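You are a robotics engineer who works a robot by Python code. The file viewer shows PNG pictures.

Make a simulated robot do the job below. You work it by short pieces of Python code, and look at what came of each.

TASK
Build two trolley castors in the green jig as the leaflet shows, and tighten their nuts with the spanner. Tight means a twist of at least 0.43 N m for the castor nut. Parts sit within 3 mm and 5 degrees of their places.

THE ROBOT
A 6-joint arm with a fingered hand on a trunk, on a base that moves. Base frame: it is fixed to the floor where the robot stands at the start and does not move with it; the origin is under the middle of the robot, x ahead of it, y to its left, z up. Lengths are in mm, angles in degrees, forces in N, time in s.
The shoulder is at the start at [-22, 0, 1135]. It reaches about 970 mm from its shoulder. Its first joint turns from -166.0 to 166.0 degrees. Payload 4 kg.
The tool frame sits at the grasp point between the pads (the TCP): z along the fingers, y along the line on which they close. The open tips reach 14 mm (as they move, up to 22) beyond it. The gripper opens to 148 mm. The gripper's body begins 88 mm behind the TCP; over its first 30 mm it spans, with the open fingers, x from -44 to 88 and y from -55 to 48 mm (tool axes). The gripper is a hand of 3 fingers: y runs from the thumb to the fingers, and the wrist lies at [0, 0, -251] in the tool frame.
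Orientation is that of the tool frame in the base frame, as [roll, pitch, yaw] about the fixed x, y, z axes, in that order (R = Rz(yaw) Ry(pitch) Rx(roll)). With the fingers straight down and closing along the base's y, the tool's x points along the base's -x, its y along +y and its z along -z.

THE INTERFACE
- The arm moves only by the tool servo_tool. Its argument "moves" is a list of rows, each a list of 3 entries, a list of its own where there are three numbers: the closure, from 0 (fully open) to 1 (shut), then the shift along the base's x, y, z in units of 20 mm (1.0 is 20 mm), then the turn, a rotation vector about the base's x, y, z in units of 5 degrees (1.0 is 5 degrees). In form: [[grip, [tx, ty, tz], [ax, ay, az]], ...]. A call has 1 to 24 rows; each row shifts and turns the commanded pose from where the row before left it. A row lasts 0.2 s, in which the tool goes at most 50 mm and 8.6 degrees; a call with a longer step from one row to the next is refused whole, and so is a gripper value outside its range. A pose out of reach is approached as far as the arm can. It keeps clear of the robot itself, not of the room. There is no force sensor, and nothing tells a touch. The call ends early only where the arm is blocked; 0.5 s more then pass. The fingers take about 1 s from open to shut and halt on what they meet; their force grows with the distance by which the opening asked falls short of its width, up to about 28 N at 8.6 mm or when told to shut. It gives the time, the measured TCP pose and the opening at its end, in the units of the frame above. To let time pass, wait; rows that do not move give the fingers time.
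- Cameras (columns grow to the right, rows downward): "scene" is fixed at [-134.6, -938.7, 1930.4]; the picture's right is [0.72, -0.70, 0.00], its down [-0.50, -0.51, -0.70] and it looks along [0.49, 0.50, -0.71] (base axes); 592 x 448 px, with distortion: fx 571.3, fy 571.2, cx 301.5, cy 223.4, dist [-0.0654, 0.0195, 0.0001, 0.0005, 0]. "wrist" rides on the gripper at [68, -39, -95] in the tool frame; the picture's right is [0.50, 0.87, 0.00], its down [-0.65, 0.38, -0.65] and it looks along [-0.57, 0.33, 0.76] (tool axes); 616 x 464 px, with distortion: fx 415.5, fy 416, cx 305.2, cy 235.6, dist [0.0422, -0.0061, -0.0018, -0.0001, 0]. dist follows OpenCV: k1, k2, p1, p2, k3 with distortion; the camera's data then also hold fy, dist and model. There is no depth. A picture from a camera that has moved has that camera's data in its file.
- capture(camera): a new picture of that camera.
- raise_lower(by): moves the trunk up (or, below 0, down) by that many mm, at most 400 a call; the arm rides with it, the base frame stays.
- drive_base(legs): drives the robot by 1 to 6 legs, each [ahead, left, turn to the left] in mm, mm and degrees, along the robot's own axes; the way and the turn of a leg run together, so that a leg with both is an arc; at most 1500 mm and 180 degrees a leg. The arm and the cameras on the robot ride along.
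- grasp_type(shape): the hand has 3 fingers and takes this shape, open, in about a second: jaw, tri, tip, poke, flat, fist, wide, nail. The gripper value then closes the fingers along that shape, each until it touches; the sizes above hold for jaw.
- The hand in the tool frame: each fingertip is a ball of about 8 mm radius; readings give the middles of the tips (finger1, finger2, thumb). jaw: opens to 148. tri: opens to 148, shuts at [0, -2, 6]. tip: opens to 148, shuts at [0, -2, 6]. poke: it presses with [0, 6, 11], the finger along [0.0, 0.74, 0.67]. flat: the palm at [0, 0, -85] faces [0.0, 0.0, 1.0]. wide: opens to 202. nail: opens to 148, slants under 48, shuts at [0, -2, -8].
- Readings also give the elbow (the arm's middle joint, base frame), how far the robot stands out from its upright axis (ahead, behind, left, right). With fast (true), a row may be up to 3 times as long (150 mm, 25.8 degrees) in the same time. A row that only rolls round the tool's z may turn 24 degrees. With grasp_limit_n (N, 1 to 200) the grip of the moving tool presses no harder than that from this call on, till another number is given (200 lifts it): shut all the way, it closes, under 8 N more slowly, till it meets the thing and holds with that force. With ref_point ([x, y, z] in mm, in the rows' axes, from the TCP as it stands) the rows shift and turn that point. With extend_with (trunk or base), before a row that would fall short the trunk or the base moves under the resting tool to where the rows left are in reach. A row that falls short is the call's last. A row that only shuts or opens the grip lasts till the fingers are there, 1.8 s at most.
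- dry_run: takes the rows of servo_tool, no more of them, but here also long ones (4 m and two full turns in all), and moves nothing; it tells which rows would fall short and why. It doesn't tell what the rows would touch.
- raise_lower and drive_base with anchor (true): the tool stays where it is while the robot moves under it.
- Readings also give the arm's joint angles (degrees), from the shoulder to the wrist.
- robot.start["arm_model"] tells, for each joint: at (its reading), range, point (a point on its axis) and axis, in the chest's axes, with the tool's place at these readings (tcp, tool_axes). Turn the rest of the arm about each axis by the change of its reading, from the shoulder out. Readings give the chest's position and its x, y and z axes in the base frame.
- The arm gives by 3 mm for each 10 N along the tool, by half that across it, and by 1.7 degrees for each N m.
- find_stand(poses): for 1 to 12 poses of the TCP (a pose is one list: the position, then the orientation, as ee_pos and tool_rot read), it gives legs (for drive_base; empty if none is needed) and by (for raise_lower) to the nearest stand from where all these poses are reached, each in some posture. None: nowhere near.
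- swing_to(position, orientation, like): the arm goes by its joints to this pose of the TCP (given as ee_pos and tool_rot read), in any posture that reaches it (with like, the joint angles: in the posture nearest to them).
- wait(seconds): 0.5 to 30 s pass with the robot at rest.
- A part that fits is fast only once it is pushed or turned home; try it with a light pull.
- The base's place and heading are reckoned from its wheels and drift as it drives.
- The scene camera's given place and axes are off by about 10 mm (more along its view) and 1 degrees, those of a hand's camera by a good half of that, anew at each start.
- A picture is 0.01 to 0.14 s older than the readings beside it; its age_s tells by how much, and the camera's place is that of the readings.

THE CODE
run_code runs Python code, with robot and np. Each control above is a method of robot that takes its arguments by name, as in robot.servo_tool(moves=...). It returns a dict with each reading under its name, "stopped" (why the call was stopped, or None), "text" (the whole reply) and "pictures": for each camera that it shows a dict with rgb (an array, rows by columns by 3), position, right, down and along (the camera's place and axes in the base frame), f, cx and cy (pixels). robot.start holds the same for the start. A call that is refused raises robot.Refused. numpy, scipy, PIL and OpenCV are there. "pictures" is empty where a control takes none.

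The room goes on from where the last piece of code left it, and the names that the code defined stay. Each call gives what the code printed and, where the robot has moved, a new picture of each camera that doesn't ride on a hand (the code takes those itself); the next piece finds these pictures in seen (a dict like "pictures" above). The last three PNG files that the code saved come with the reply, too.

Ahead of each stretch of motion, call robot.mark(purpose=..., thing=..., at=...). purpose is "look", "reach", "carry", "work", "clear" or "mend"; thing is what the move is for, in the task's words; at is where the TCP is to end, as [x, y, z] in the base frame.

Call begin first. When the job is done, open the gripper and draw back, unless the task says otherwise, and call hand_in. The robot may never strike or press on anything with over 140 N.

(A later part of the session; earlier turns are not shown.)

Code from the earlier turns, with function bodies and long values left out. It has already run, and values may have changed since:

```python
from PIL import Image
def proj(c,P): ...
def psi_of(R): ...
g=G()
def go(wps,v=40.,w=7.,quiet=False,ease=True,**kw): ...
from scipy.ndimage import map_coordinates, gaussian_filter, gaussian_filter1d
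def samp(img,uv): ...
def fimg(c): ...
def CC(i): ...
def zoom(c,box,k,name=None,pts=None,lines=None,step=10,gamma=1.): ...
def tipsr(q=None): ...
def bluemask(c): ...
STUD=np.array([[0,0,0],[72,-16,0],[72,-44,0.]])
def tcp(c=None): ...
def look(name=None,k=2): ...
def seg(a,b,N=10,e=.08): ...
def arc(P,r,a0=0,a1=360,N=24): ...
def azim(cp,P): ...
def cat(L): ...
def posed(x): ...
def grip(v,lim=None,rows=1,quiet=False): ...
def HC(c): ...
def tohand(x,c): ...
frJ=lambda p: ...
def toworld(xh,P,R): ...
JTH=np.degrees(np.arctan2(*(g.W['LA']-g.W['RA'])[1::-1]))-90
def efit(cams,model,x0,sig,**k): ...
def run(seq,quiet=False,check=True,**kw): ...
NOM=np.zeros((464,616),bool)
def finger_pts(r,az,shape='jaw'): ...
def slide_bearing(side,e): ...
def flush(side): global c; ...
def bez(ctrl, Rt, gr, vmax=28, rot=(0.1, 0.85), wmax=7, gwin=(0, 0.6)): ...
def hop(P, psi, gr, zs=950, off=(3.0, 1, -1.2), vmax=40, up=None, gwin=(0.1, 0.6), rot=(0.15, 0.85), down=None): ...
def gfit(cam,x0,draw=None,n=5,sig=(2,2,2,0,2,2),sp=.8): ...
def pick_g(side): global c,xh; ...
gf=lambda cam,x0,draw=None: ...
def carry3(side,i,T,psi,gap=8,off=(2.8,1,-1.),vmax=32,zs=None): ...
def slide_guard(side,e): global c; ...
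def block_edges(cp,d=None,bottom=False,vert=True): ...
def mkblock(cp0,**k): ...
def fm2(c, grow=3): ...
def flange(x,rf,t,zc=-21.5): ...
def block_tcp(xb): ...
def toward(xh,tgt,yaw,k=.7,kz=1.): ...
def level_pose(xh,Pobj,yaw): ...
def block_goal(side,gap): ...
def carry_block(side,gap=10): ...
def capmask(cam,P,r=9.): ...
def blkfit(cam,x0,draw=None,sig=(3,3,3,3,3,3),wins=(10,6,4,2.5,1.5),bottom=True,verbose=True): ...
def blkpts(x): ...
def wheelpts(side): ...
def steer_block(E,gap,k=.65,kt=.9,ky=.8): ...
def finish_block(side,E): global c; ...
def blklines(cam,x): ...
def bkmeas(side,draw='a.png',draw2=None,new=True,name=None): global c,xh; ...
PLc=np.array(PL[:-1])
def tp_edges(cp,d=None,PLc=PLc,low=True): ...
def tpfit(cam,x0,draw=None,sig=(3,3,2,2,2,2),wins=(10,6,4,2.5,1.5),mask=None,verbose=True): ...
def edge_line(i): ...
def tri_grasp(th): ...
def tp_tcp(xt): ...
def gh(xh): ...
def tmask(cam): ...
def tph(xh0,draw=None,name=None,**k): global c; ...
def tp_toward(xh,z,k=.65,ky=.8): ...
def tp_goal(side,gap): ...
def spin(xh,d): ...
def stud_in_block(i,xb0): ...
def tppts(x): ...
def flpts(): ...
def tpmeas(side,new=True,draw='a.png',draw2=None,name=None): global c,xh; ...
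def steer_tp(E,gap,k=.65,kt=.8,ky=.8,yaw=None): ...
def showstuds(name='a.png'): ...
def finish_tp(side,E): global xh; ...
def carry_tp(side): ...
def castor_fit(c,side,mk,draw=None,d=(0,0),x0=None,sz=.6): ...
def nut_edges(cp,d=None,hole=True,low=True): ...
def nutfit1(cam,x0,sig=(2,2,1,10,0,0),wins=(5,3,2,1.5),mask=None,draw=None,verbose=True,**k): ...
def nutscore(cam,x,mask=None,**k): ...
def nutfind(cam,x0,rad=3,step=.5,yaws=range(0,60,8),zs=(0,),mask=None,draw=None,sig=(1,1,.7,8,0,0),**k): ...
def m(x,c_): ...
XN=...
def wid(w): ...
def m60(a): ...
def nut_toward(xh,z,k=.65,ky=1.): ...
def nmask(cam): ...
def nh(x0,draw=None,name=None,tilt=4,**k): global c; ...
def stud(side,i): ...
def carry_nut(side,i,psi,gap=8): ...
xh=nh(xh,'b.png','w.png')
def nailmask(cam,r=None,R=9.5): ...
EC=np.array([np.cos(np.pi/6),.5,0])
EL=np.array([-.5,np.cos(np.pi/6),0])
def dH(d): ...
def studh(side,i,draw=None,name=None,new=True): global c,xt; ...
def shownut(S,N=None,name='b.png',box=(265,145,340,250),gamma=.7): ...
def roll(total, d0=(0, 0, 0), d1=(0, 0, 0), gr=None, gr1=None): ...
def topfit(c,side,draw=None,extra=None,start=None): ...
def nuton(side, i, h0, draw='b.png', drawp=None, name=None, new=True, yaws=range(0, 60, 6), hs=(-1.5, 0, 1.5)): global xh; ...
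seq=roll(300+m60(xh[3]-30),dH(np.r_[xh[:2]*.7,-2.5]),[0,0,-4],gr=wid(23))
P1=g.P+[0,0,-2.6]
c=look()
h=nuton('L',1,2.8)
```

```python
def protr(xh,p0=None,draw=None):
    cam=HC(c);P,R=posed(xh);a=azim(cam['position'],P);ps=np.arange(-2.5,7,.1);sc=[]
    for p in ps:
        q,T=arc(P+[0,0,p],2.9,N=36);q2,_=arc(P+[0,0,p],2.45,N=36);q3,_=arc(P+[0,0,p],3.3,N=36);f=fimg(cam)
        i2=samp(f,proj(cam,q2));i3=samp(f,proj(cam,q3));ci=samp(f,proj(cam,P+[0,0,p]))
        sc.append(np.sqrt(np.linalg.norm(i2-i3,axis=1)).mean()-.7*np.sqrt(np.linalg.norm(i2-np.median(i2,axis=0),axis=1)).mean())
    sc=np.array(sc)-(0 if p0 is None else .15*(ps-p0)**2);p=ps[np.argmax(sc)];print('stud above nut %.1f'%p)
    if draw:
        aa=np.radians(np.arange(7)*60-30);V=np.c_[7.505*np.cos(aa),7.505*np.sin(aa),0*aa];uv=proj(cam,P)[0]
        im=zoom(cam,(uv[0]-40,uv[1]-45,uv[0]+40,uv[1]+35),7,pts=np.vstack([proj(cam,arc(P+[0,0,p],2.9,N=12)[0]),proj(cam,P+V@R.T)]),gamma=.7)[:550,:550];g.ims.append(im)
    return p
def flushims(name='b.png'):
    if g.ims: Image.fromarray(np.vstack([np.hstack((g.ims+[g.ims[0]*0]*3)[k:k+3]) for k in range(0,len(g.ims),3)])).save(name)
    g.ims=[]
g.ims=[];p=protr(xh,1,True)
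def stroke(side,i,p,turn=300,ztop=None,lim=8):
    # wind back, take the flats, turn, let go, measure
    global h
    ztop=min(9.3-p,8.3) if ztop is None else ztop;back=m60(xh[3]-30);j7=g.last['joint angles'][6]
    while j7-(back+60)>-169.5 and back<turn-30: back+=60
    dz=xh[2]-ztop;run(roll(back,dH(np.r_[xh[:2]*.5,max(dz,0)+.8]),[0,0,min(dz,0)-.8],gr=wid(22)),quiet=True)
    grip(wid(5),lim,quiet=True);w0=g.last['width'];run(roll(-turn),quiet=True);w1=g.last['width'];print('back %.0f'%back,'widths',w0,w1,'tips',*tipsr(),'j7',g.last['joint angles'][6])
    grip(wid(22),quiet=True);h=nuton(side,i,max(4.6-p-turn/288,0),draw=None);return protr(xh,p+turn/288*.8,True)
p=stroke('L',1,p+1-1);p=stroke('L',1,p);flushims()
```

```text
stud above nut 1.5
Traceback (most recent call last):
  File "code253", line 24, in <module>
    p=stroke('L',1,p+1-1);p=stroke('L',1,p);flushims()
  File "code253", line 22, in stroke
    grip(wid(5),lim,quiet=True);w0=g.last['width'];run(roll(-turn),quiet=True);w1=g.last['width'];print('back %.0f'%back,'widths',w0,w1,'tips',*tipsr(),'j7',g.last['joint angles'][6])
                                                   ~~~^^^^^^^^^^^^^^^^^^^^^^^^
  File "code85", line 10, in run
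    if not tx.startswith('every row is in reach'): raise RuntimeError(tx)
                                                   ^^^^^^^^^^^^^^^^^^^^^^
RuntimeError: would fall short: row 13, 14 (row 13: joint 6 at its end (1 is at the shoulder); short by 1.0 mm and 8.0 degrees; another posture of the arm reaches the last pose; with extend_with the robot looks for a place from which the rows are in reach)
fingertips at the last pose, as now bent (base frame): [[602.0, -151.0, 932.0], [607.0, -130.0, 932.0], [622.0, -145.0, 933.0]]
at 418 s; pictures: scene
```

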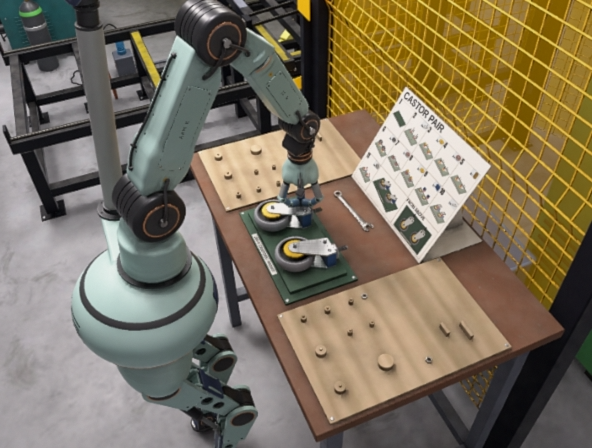

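```python
def turn_and_measure(side,i,p,turn):
    global h
    turn=min(turn,165-g.last['joint angles'][6]);w0=g.last['width'];run(roll(-turn),quiet=True);print('turned %.0f'%turn,'widths',w0,g.last['width'],'tips',*tipsr(),'j7',g.last['joint angles'][6])
    grip(wid(22),quiet=True);h=nuton(side,i,max(4.8-p-turn/288,0),draw=None);return protr(xh,p+turn/288*.8,True)
def stroke(side,i,p,turn=335,ztop=None,lim=8):
    # wind back, take the flats, turn, let go, measure
    ztop=min(9.3-p,8.3) if ztop is None else ztop;back=m60(xh[3]-30);j7=g.last['joint angles'][6]
    while j7-(back+60)>-169 and 165-(j7-back)<turn: back+=60
    dz=xh[2]-ztop;run(roll(back,dH(np.r_[xh[:2]*.5,max(dz,0)+.8]),[0,0,min(dz,0)-.8],gr=wid(22)),quiet=True)
    grip(wid(5),lim,quiet=True);return turn_and_measure(side,i,p,turn)
p=turn_and_measure('L',1,1.3,300);p=stroke('L',1,p);flushims()
```

```text
turned 276 widths 10.7 10.4 tips [13.33 11.18 12.3 ] [-9.1 -8.3 -9.1] j7 165.3
pic 238 tcp [ 611.93 -139.64  922.43] off [ 1.28  2.29 -2.2 ] rot [ 0.06  0.08 -0.14] tips [20.4  19.88 18.9 ] [-8.7 -7.9 -8.2]
top plate [ -1.52 151.03  50.77] 0.71 [-0.49 -0.58] hole in hand: along 0.68 across 0.47 z -2.02
nut in hand: along 0.91 across 1.13 z 6.81 yaw 31.0 | gap to plate 2.33 | world yaw 11.1 | score 6.27
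stud above nut 1.7
turned 301 widths 11.3 10.5 tips [11.36 12.18 12.41] [-7.8 -9.  -8.6] j7 165.5
pic 239 tcp [ 609.78 -140.85  921.07] off [-0.14  1.09 -2.77] rot [-0.03  0.23 -0.37] tips [18.1  17.65 18.9 ] [-8.1 -8.8 -8. ]
top plate [ -1.03 150.31  49.97] 0.41 [-0.43 -0.64] hole in hand: along -0.67 across -1.19 z -1.44
nut in hand: along -0.45 across -0.40 z 6.21 yaw 31.8 | gap to plate 1.15 | world yaw 12.1 | score 5.68
stud above nut 3.1
at 431 s; pictures: scene, b.png
```

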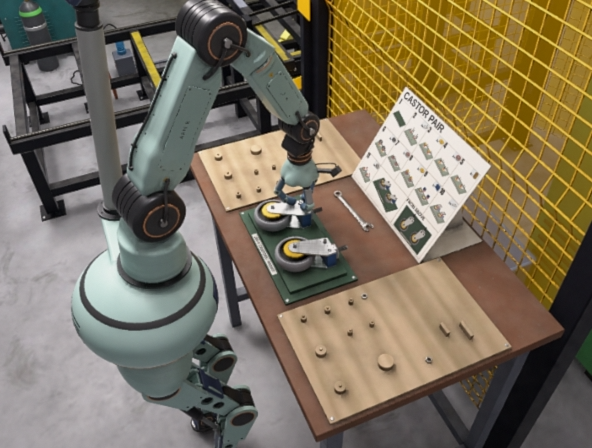

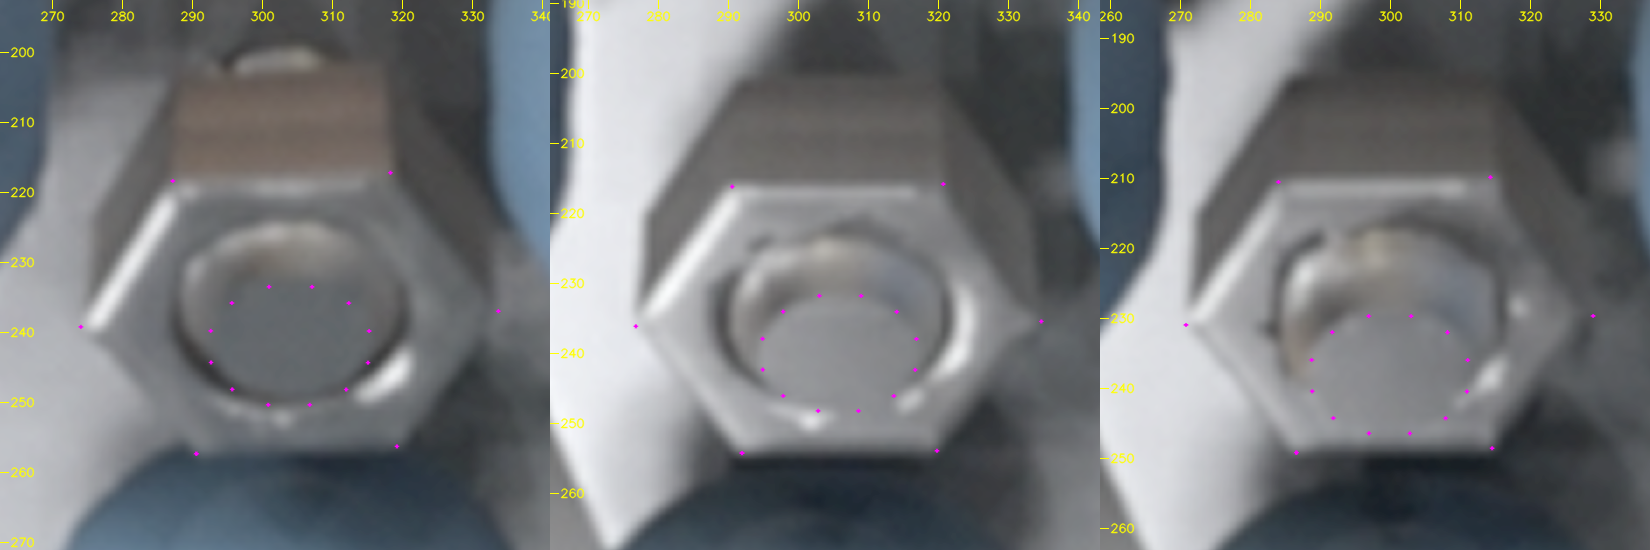

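```python
p=stroke('L',1,p,ztop=5.6);flushims()
```

```text
turned 302 widths 11.1 9.8 tips [12.33 11.24 11.7 ] [-9.4 -8.8 -9.8] j7 164.3
pic 240 tcp [ 611.22 -141.91  922.42] off [ 1.    0.07 -2.03] rot [ 0.17 -0.06 -0.11] tips [18.14 18.73 18.31] [-8.8 -8.1 -7.7]
top plate [ -0.42 149.41  50.17] 0.62 [-0.65 -0.63] hole in hand: along 0.18 across -0.51 z -2.44
nut in hand: along 0.29 across 0.30 z 4.33 yaw 31.7 | gap to plate 0.27 | world yaw 12.4 | score 5.58
stud above nut 4.2
at 440 s; pictures: scene, b.png
```

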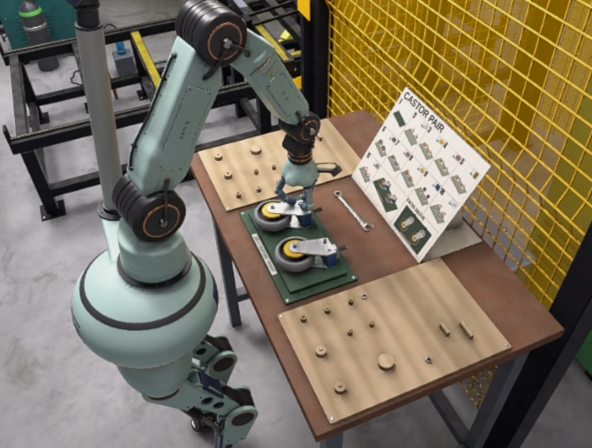

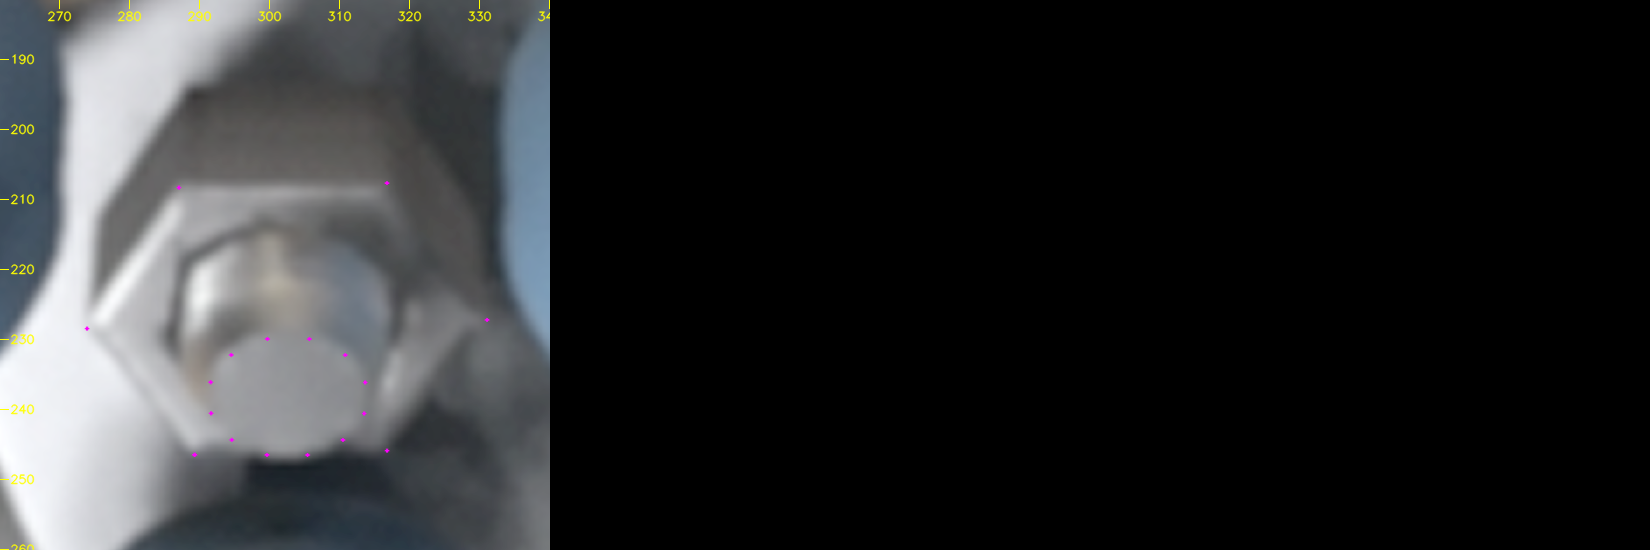

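```python
def inslot(x0,yaws=range(0,60,3)):
    # turn of the gripped nut in the hand, from what shows between the fingers
    global c
    c=look();cam=HC(c);mk=nmask(cam)|capmask(cam,finger_pts(tipsr()[0][1],30,'nail')[:8],7)&(np.arange(464)[:,None]>proj(cam,x0[:3])[0,1]+14);C=[]
    for ya in yaws:
        for da in np.arange(-1.5,1.6,.25):
            for dl in(-1,-.5,0,.5,1):
                x=np.r_[x0[:3]+da*EC+dl*EL,ya,0,0];C.append((nutscore(cam,x,mk,hole=False),x))
    s,x=max(C,key=lambda t:t[0]);uv=proj(cam,x[:3])[0];P,R=posed(x);aa=np.radians(np.arange(7)*60-30);V=np.c_[7.505*np.cos(aa),7.505*np.sin(aa),0*aa]
    g.ims.append(zoom(cam,(uv[0]-40,uv[1]-45,uv[0]+40,uv[1]+35),7,pts=proj(cam,P+V@R.T),gamma=.7)[:550,:550]);print('lag %.0f score %.2f width %.1f'%(m60(x[3]-30),s,g.last['width']));return x
def regrip(ztop,need=335,lim=8):
    back=m60(xh[3]-30);j7=g.last['joint angles'][6]
    while j7-(back+60)>-169 and 165-(j7-back)<need: back+=60
    dz=xh[2]-ztop;run(roll(back,dH(np.r_[xh[:2]*.5,max(dz,0)+.8]),[0,0,min(dz,0)-.8],gr=wid(22)),quiet=True);grip(wid(5),lim,quiet=True)
regrip(5.3,need=240);run(roll(-75),quiet=True);x=inslot(np.r_[0,0,5,30,0,0])
if abs(m60(x[3]-30))<7: run(roll(-40),quiet=True);x=inslot(np.r_[0,0,5,30,0,0])
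flushims()
```

```text
pic 241 tcp [ 610.47 -140.38  922.94] off [ 0.46  1.6  -0.54] rot [-0.19 -0.19 -0.26] tips [12.04 11.25 12.2 ] [-8.5 -9.1 -9. ]
lag -6 score 2.59 width 10.3
pic 242 tcp [ 611.41 -141.84  923.3 ] off [ 1.4   0.14 -0.19] rot [ 0.07 -0.02 -0.61] tips [12.04 11.25 12.2 ] [-8.5 -9.1 -9. ]
lag 3 score 2.69 width 10.3
at 447 s; pictures: scene, b.png
```

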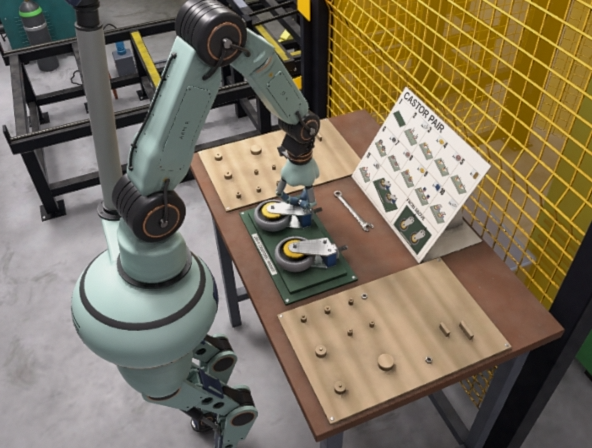

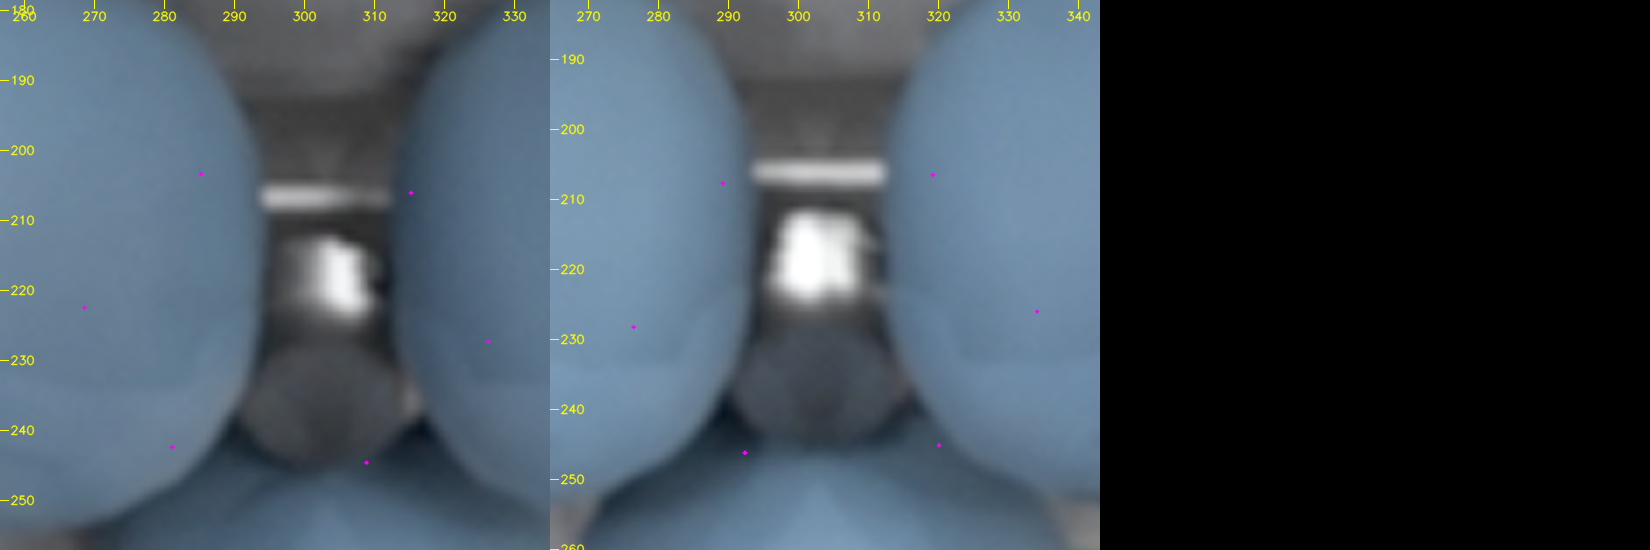

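```python
def lag(new=True):
    global c
    if new: c=look()
    f=fimg(c).astype(float);f=np.sqrt(np.maximum(f,1));gx=gaussian_filter(f,(.8,.8,0),order=(0,1,0));gy=gaussian_filter(f,(.8,.8,0),order=(1,0,0));b=bluemask(c)
    cols=np.where((b[196:208,285:320]>.07).mean(0)<.2)[0]+285;x0,x1=cols.min()+2,cols.max()-1
    e=np.sqrt((gy[185:222,x0:x1]**2).sum(2)).mean(1)-np.sqrt((gx[185:222,x0:x1]**2).sum(2)).mean(1);y=185+int(np.argmax(e[10:30]))+10;sl=(slice(y-3,y+3),slice(x0,x1))
    a=.5*np.degrees(np.arctan2(2*(gx[sl]*gy[sl]).sum(),(gy[sl]**2-gx[sl]**2).sum()));a=np.degrees(np.arctan(np.tan(np.radians(a))/.75))
    g.ims.append(zoom(c,(262,175,342,255),7,pts=[(x0,y),(x1,y)],gamma=.7)[:550,:550]);print('lag %.1f'%a,'width',g.last['width'],'j7',g.last['joint angles'][6]);return a
lag(False)
while g.last['joint angles'][6]<125:
    run(roll(-42),quiet=True)
    if abs(lag())>7: break
flushims()
```

```text
lag -3.0 width 10.3 j7 38.1
pic 243 tcp [ 611.59 -141.95  921.94] off [ 1.58  0.03 -1.54] rot [ 0.09 -0.17 -0.6 ] tips [12.04 11.25 12.2 ] [-8.5 -9.1 -9. ]
lag 1.3 width 10.3 j7 80.1
pic 244 tcp [ 611.52 -141.27  922.55] off [ 1.51  0.7  -0.93] rot [ 0.06 -0.34 -0.34] tips [12.04 11.25 12.2 ] [-8.5 -9.1 -9. ]
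lag 7.1 width 10.5 j7 121.7
at 449 s; pictures: scene, b.png
```

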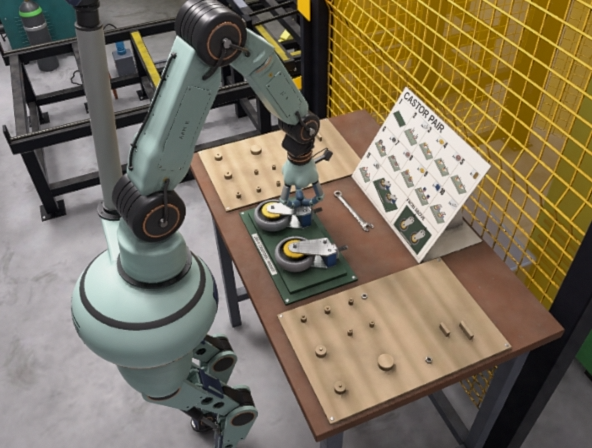

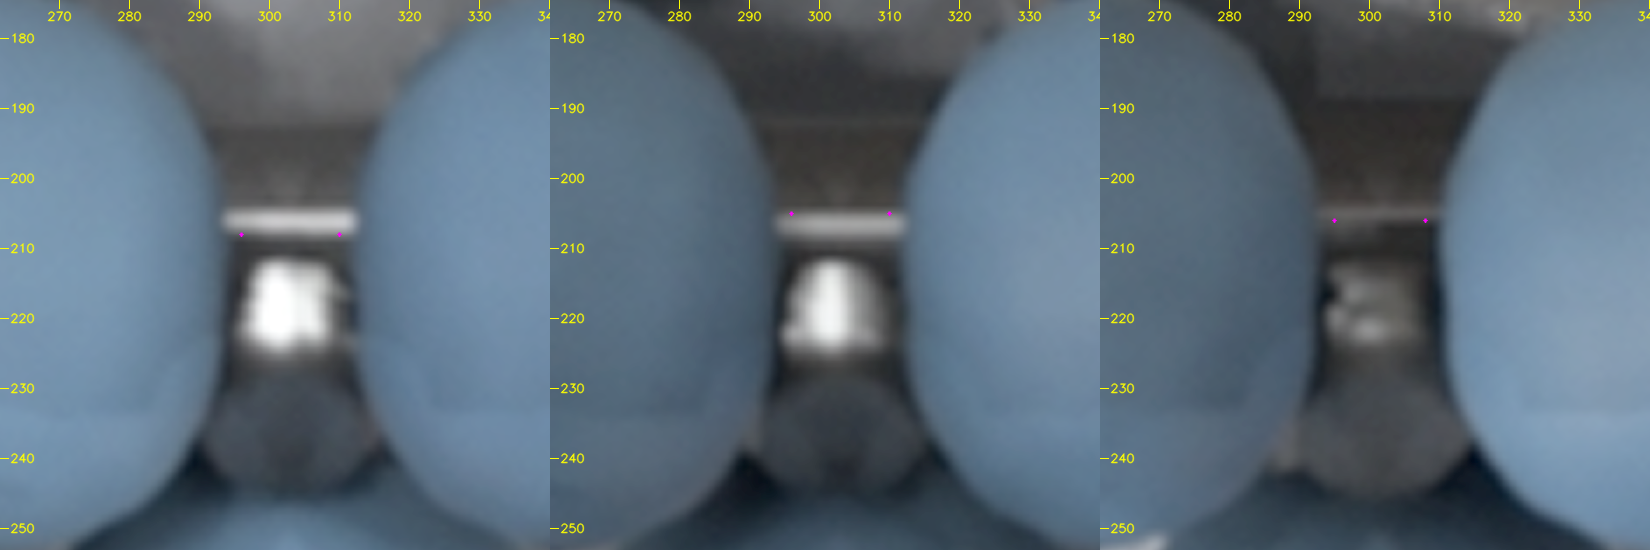

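```python
run(roll(-42),quiet=True);lag();grip(wid(22),quiet=True);h=nuton('L',1,0,draw=None);p=protr(xh,5,True);flushims()
```

```text
pic 245 tcp [ 611.08 -141.75  922.8 ] off [ 1.07  0.23 -0.68] rot [-0.13  0.04 -0.59] tips [12.04 11.25 12.2 ] [-8.5 -9.1 -9. ]
lag 16.0 width 10.5 j7 164.5
pic 246 tcp [ 611.54 -141.68  921.06] off [ 1.52  0.29 -2.42] rot [-0.07  0.04 -0.55] tips [18.93 18.04 19.4 ] [-9.1 -8.4 -8. ]
top plate [  0.07 150.46  50.63] 0.09 [-0.24  0.08] hole in hand: along 0.09 across -0.64 z -1.67
nut in hand: along 0.20 across -0.15 z 4.61 yaw 30.9 | gap to plate -0.21 | world yaw 11.8 | score 5.27
stud above nut 4.8
at 452 s; pictures: scene, b.png
```

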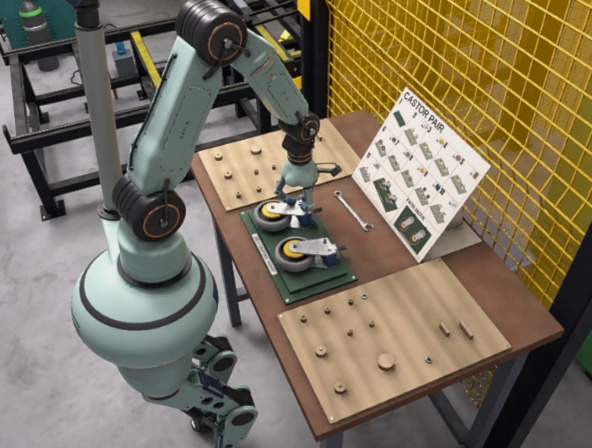

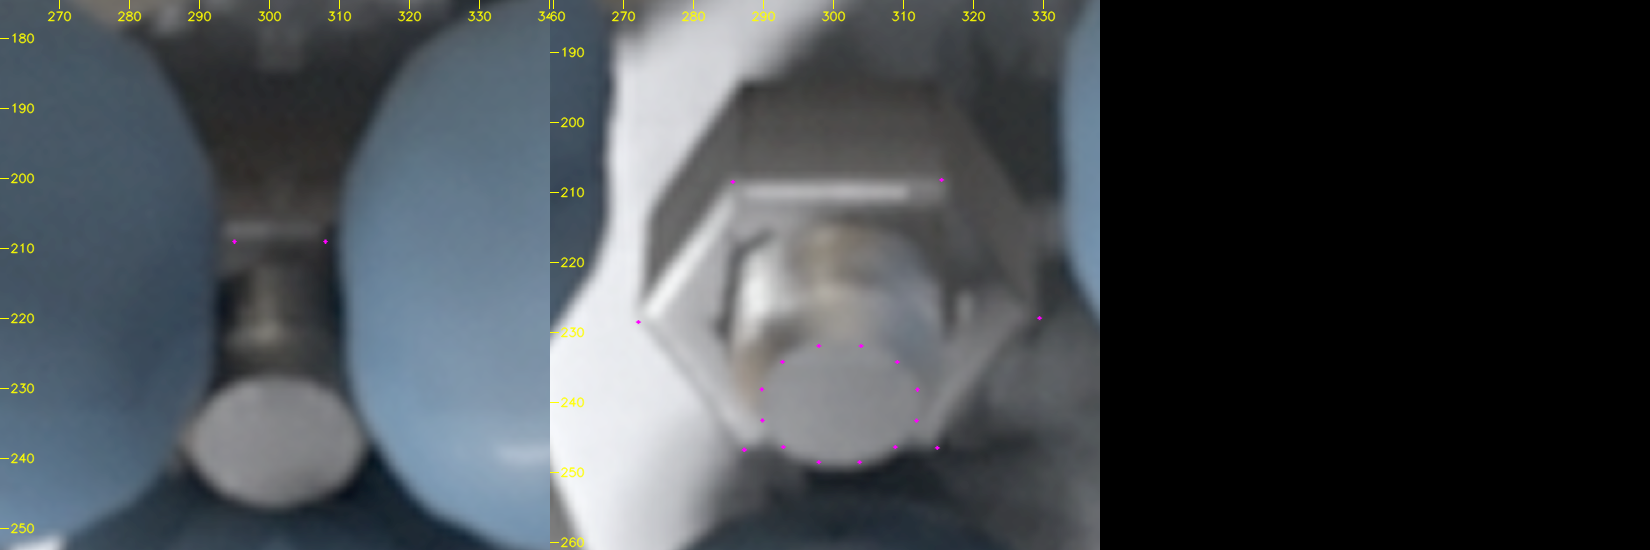

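```python
def lagof(c):
    f=np.sqrt(np.maximum(fimg(c).astype(float),1));gy=gaussian_filter(f,(.7,.5,0),order=(1,0,0));b=bluemask(c)
    cols=np.where((b[196:208,285:320]>.07).mean(0)<.2)[0]+285;xs=np.arange(cols.min()+1.5,cols.max()-1,.5);ys=np.arange(186,212,.25);A=np.arange(-30,30.1,1.);sc=[]
    for a in A:
        U=np.stack(np.broadcast_arrays(xs[None,:],ys[:,None]-np.tan(np.radians(a))*.75*(xs-xs.mean())[None,:]),-1);sc.append((samp(gy,U).mean(1)**2).sum())
    return A[np.argmax(sc)],max(sc)
print([lagof(CC(i)) for i in (236,241,242,243,244,245)])
def lag(new=True):
    global c
    if new: c=look()
    a,s=lagof(c);g.ims.append(zoom(c,(262,175,342,255),7,gamma=.6)[:550,:550]);print('lag %.0f (%.1f)'%(a,s),'width',g.last['width'],'j7',g.last['joint angles'][6]);return a
def creep(step=40,first=None):
    w0=g.last['width']
    while g.last['joint angles'][6]<166-step:
        run(roll(-(first or step)),quiet=True);first=None
        if abs(lag())>6 or g.last['width']>w0+1: return True
    return False
regrip(5.,need=180);print(creep());flushims()
```

```text
[(np.float64(-4.0), np.float64(13.378284625019196)), (np.float64(0.0), np.float64(141.38803225482667)), (np.float64(0.0), np.float64(246.67547993579865)), (np.float64(0.0), np.float64(158.95948552818)), (np.float64(6.0), np.float64(41.359358069703056)), (np.float64(0.0), np.float64(17.182586196767158))]
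pic 247 tcp [ 612.64 -140.7   921.23] off [ 2.63  1.16 -1.87] rot [-0.09 -0.2  -0.42] tips [11.9  13.29 12.  ] [-9.5 -8.8 -9.8]
lag 0 (279.1) width 10.7 j7 23.7
pic 248 tcp [ 612.09 -141.14  921.27] off [ 2.09  0.71 -1.82] rot [-0.1  -0.29 -0.21] tips [11.95 13.44 11.81] [-8.6 -8.4 -9. ]
lag 10 (82.4) width 11.2 j7 63.8
True
at 457 s; pictures: scene, b.png
```

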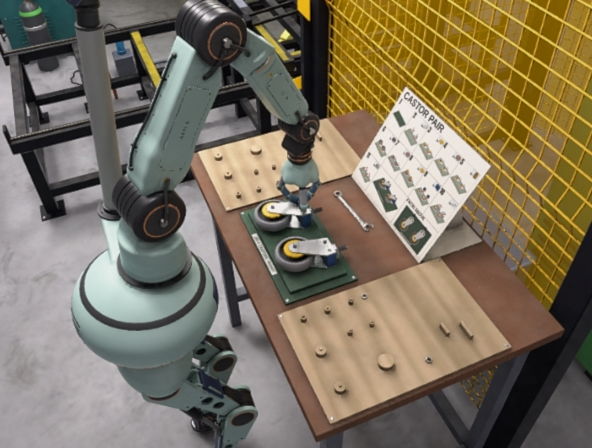

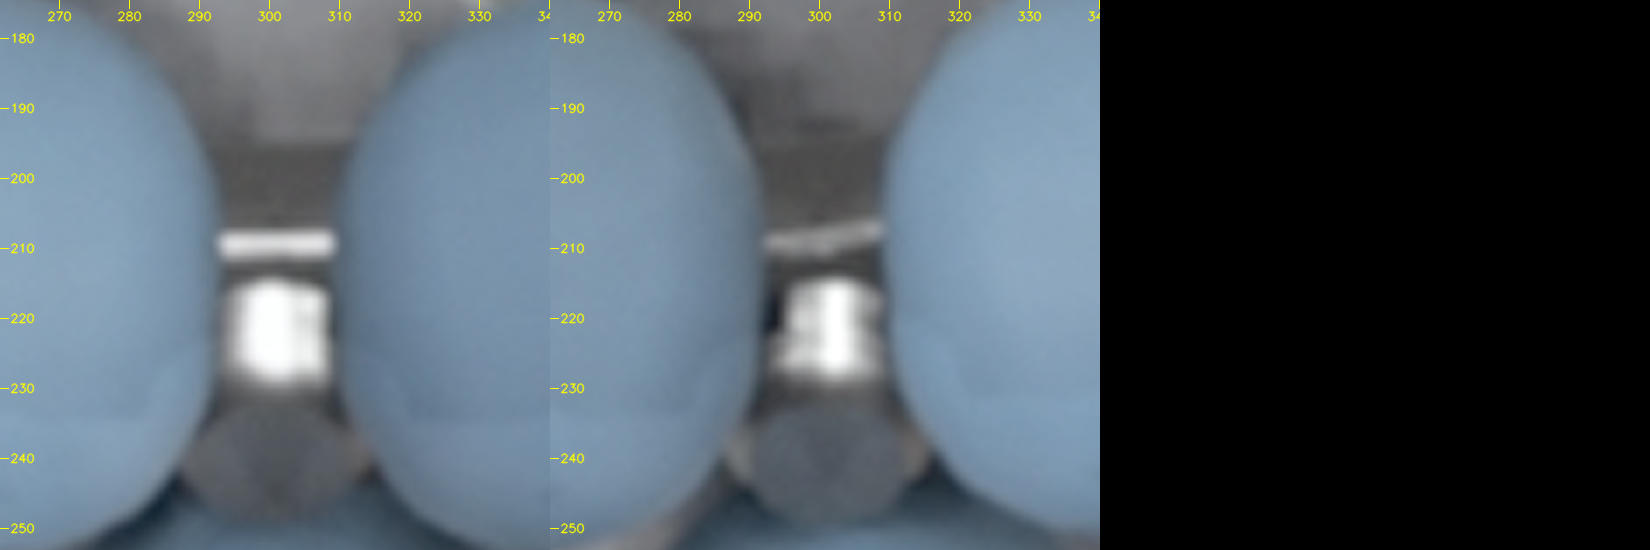

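```python
run(roll(-20),quiet=True);lag();print(g.last['fingertips']);grip(wid(24),quiet=True);h=nuton('L',1,0,draw=None);p=protr(xh,5,True);flushims();print(psi_of(g.R))
```

```text
pic 249 tcp [ 612.51 -141.53  922.27] off [ 2.51  0.32 -0.83] rot [ 0.27 -0.11 -0.37] tips [12.5  13.44 13.1 ] [-9.  -8.4 -9.1]
lag 12 (19.2) width 11.1 j7 82.9
[[11.7, 4.4, -9.0], [-10.8, 8.0, -8.4], [-0.3, -13.1, -9.1]]
pic 250 tcp [ 611.22 -140.29  921.03] off [ 1.22  1.56 -2.07] rot [ 0.19 -0.03 -0.44] tips [20.95 19.91 20.02] [-8.9 -7.9 -8.4]
top plate [ -0.48 150.38  50.93] 0.13 [-0.06 -0.13] hole in hand: along 0.21 across 0.75 z -1.24
nut in hand: along 0.65 across 1.06 z 5.37 yaw 1.8 | gap to plate 0.12 | world yaw 3.7 | score 3.97
stud above nut 4.4
-177.6680140420983
at 459 s; pictures: scene, b.png
```

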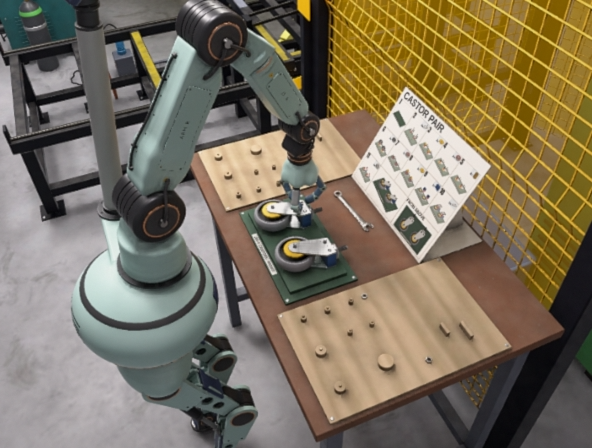

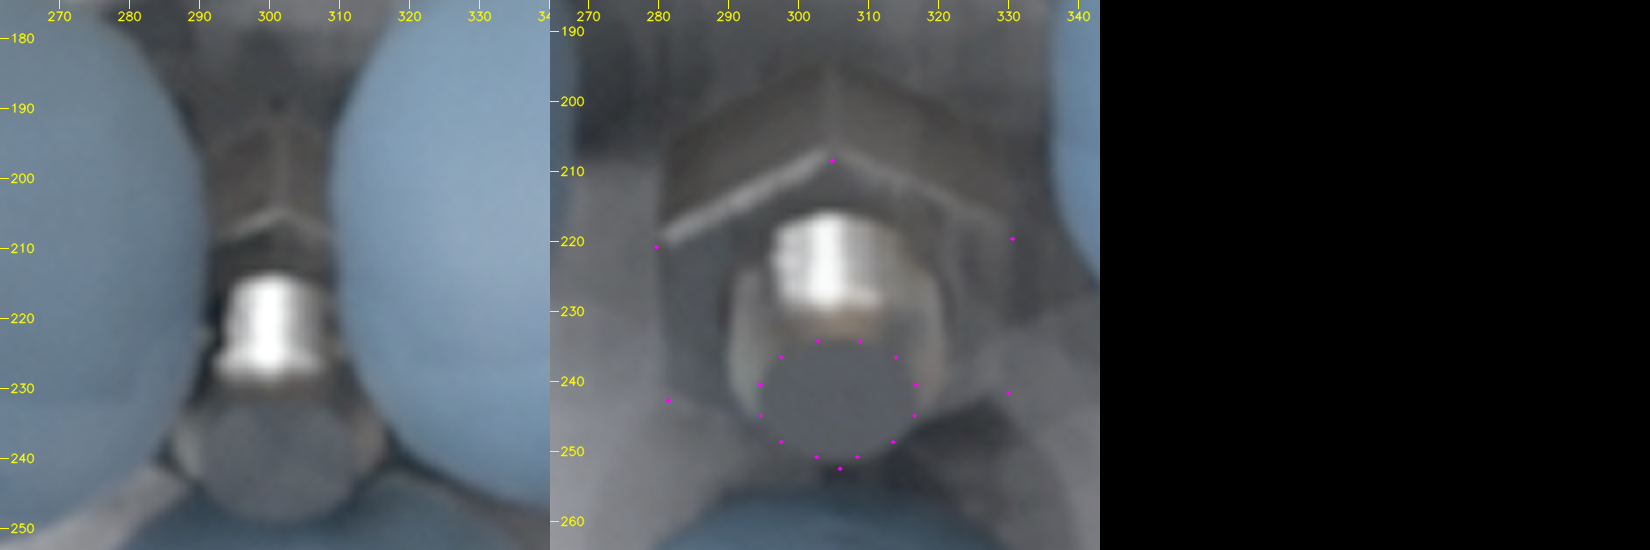

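```python
def goto_nut(key,psi,label,up=30):
    global c,xh
    robot.mark(purpose='reach',thing=label,at=[float(v) for v in XN[key][:3]-[0,0,3.5]])
    run(hop(XN[key][:3]+[0,0,14],psi,wid(26),zs=950,up=up,off=(.3,.3,-1.8),gwin=(.1,.6)),grasp_limit_n=10)
    c=look();x0=tohand(XN[key],c);xh=nutfind(HC(c),x0*[1,1,1,0,0,0],rad=4,yaws=np.array([-8,0,8])+x0[3]%60,zs=(-1,0,1),sig=(1,1,.7,8,0,0),draw='a.png');print(toworld(xh,*tcp()))
def take_nut(label,at):
    global c,xh
    Pn,Rn=nut_toward(xh,3.6,k=.6,ky=1 if abs(m60(xh[3]-30))>2.5 else 0)
    go([(Pn+[0,0,8],Rn,g.grip),(Pn,Rn,g.grip)],v=6)
    f=lambda: nutfind(HC(c),[0,0,3.5,0,0,0],rad=3,yaws=(22,30,38),zs=(-1,0,1),sig=(1,1,1,8,0,0),mask=nmask(HC(c)))
    c=look();xh=f();v=np.array([.72,.42,-1]);xh[:3]+=v*np.clip(xh[2]-(862.9-tcp()[0][2]),-1.5,1.5)*.5;print(xh)
    if np.hypot(*xh[:2])>2 or not 2.9<xh[2]<5.3:
        go([(nut_toward(xh,3.8,k=.6)[0],g.R,g.grip)],v=4,ease=False);c=look();xh=f()
    assert np.hypot(*xh[:2])<2.6 and 2.6<xh[2]<5.8
    grip(1.,5);assert 10.8<tipsr()[0].mean()<15
    robot.mark(purpose='carry',thing=label,at=[float(v) for v in at])
    go([(g.P+[0,0,20],g.R,g.grip)],v=8)
    c=look();zoom(c,(262,170,342,255),9,'b.png',gamma=.7);print(g.last['width'],g.last['fingertips'])
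goto_nut('Ln2',-66,'nut (left castor, axle stud)')
```

```text
t 467.4 pos [842.5, 56.2, 877.1] psi -66.5 err [-0.5  0.2 -1.5] [-0.23 -0.21 -0.5 ] w 24.5 stop None q [-34.7, 51.0, 0.0, 70.9, -5.3, 52.3, -7.0]
pic 251 tcp [843.64  56.63 876.81] off [ 0.64  0.63 -1.79] rot [-0.1  -0.21 -0.5 ] tips [20.93 20.89 21.01] [-8.2 -7.8 -7.9]
efit n 66 med 0.25 in 0.94 x [  1.16  -0.34 -13.93  31.24   0.     0.  ] sd [0.17 0.1  0.31 0.78 0.   0.  ]
[843.84  55.4  862.88 -35.26  -0.1   -0.21]
at 467 s; pictures: scene, a.png
```

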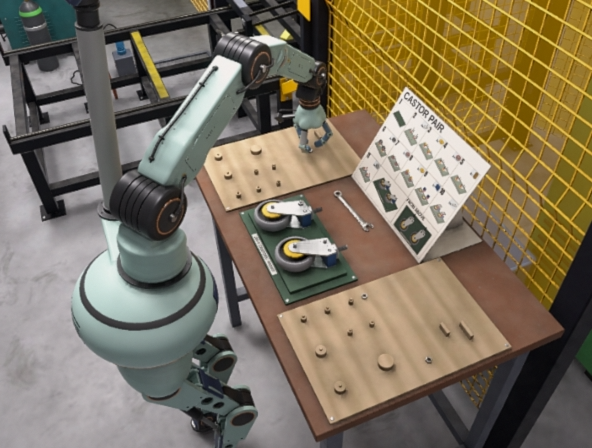

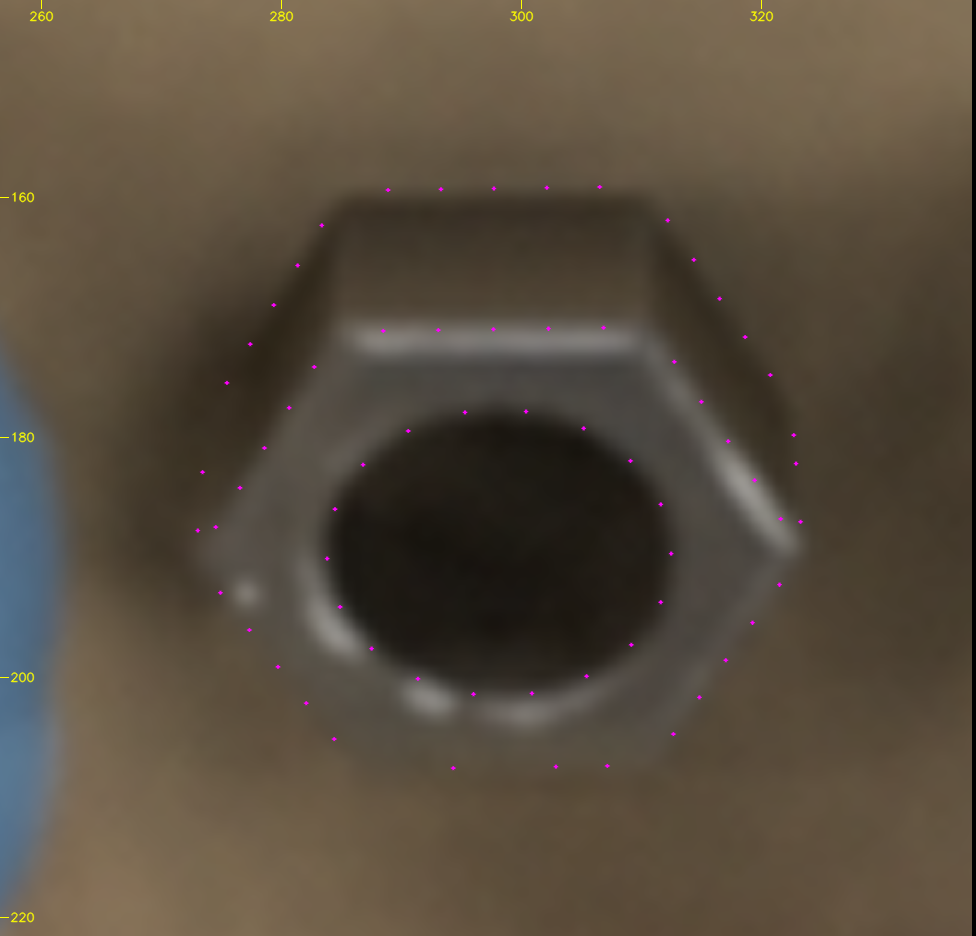

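```python
take_nut('nut (left castor, axle stud)',stud('L',0)+[0,0,10])
```

```text
t 468.7 pos [841.8, 55.1, 859.0] psi -66.5 err [-1.3  -0.18 -2.07] [-0.23 -0.21 -0.5 ] w 24.5 stop None q [-34.5, 52.6, 0.0, 70.8, -5.4, 50.8, -7.1]
pic 252 tcp [844.28  55.53 858.65] off [ 1.18  0.25 -2.41] rot [-0.06 -0.1  -0.48] tips [20.93 20.89 21.01] [-8.2 -7.8 -7.9]
efit n 65 med 0.22 in 0.80 x [-0.3   0.52  4.78 31.05  0.    0.  ] sd [0.16 0.1  0.23 0.68 0.   0.  ]
[-0.11  0.63  4.51 31.05  0.    0.  ]
t 470.0 pos [842.8, 55.0, 860.0] psi -66.5 err [-0.3  -0.28 -1.07] [-0.23 -0.21 -0.5 ] w 10.1 stop None q [-34.5, 52.5, 0.0, 70.8, -5.4, 50.8, -7.1]
t 471.2 pos [844.2, 54.8, 880.2] psi -66.5 err [ 1.1  -0.48 -0.87] [-0.23 -0.21 -0.5 ] w 9.4 stop None q [-34.6, 50.6, 0.0, 70.9, -5.2, 52.7, -7.2]
pic 253 tcp [844.23  54.19 879.45] off [ 1.13 -1.08 -1.61] rot [-0.11 -0.15 -0.53] tips [11.99 10.65 13.1 ] [-8.  -9.1 -8.7]
9.4 [[10.8, 5.2, -8.0], [-9.4, 5.0, -9.1], [-0.2, -13.1, -8.7]]
at 471 s; pictures: scene, b.png
```

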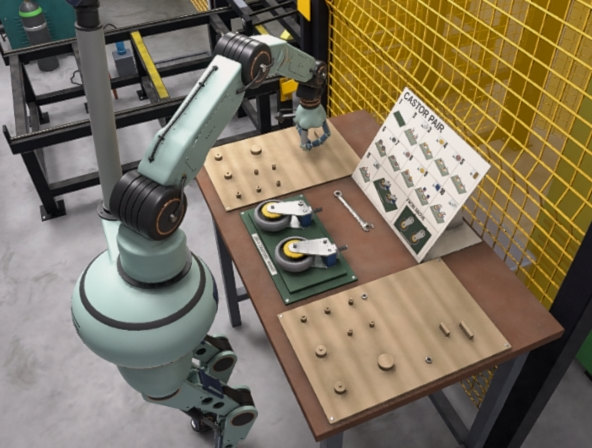

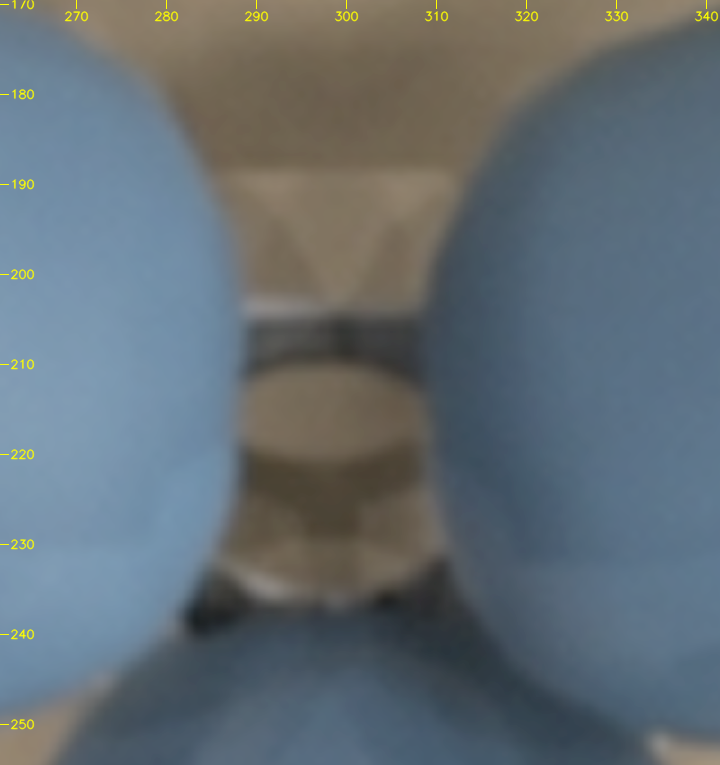

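```python
def heldnut(z=2.8):
    # place of the nut in the nails: bore and near edges seen through the gap, at the usual height
    cam=HC(c);b=bluemask(c);cols=np.where((b[200:212,280:325]>.07).mean(0)<.2)[0]+280;xm=(cols.min()+cols.max())/2;lo,hi=cols.min()+1,cols.max()-1
    f=np.sqrt(np.maximum(fimg(c).astype(float),1));Gy=np.linalg.norm(gaussian_filter(f,(.7,.7,0),order=(1,0,0)),axis=2)[...,None];ac=(xm-300.9)/3.9;best=None
    for al in np.arange(-3,2.5,.1):
        P=al*EC+ac*EL+[0,0,z];pts=np.vstack([arc(P,4.25,170,250,12)[0],arc(P,4.25,-10,70,12)[0],seg(P-6.5*EC-2.5*EL,P-6.5*EC+2.5*EL,12)[0],seg(P-6.5*EC-2.5*EL-[0,0,6.5],P-6.5*EC+2.5*EL-[0,0,6.5],12)[0],arc(P-[0,0,6.5],4.25,-10,70,12)[0]])
        uv=proj(cam,pts);uv=uv[(uv[:,0]>lo)&(uv[:,0]<hi)];s=np.sqrt(samp(Gy,uv)).mean()
        if best is None or s>best[0]: best=(s,P,al)
    print('held nut: along %.2f across %.2f'%(best[2],ac));return np.r_[best[1],30,0,0]
xh=heldnut()
g.top['L']=np.r_[frJ([-.3,150.2,50.5]),JTH+.3,0,0]
carry_nut('L',0,79,gap=7);assert g.last['width']>6
S=studh('L',0,'a.png');xh=heldnut();shownut(S,xh)
```

```text
held nut: along 0.10 across -0.49
t 478.4 pos [546.5, -101.3, 941.3] psi 78.7 err [-1.21  0.78 -2.07] [ 0.02  0.1  -0.3 ] w 8.6 stop None q [-19.3, 8.5, 0.0, 139.0, -5.4, 25.9, -166.0]
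pic 254 tcp [ 548.17 -102.13  940.67] off [ 0.46 -0.05 -2.7 ] rot [-0.1  -0.   -0.21] tips [11.99 10.55 13.1 ] [-8.  -7.8 -8.7]
top plate [ -0.2  150.21  51.6 ] 0.18 [0.48 0.64] hole in hand: along 1.10 across -2.69 z -20.39
held nut: along -0.60 across -0.74
at 478 s; pictures: scene, a.png, b.png
```

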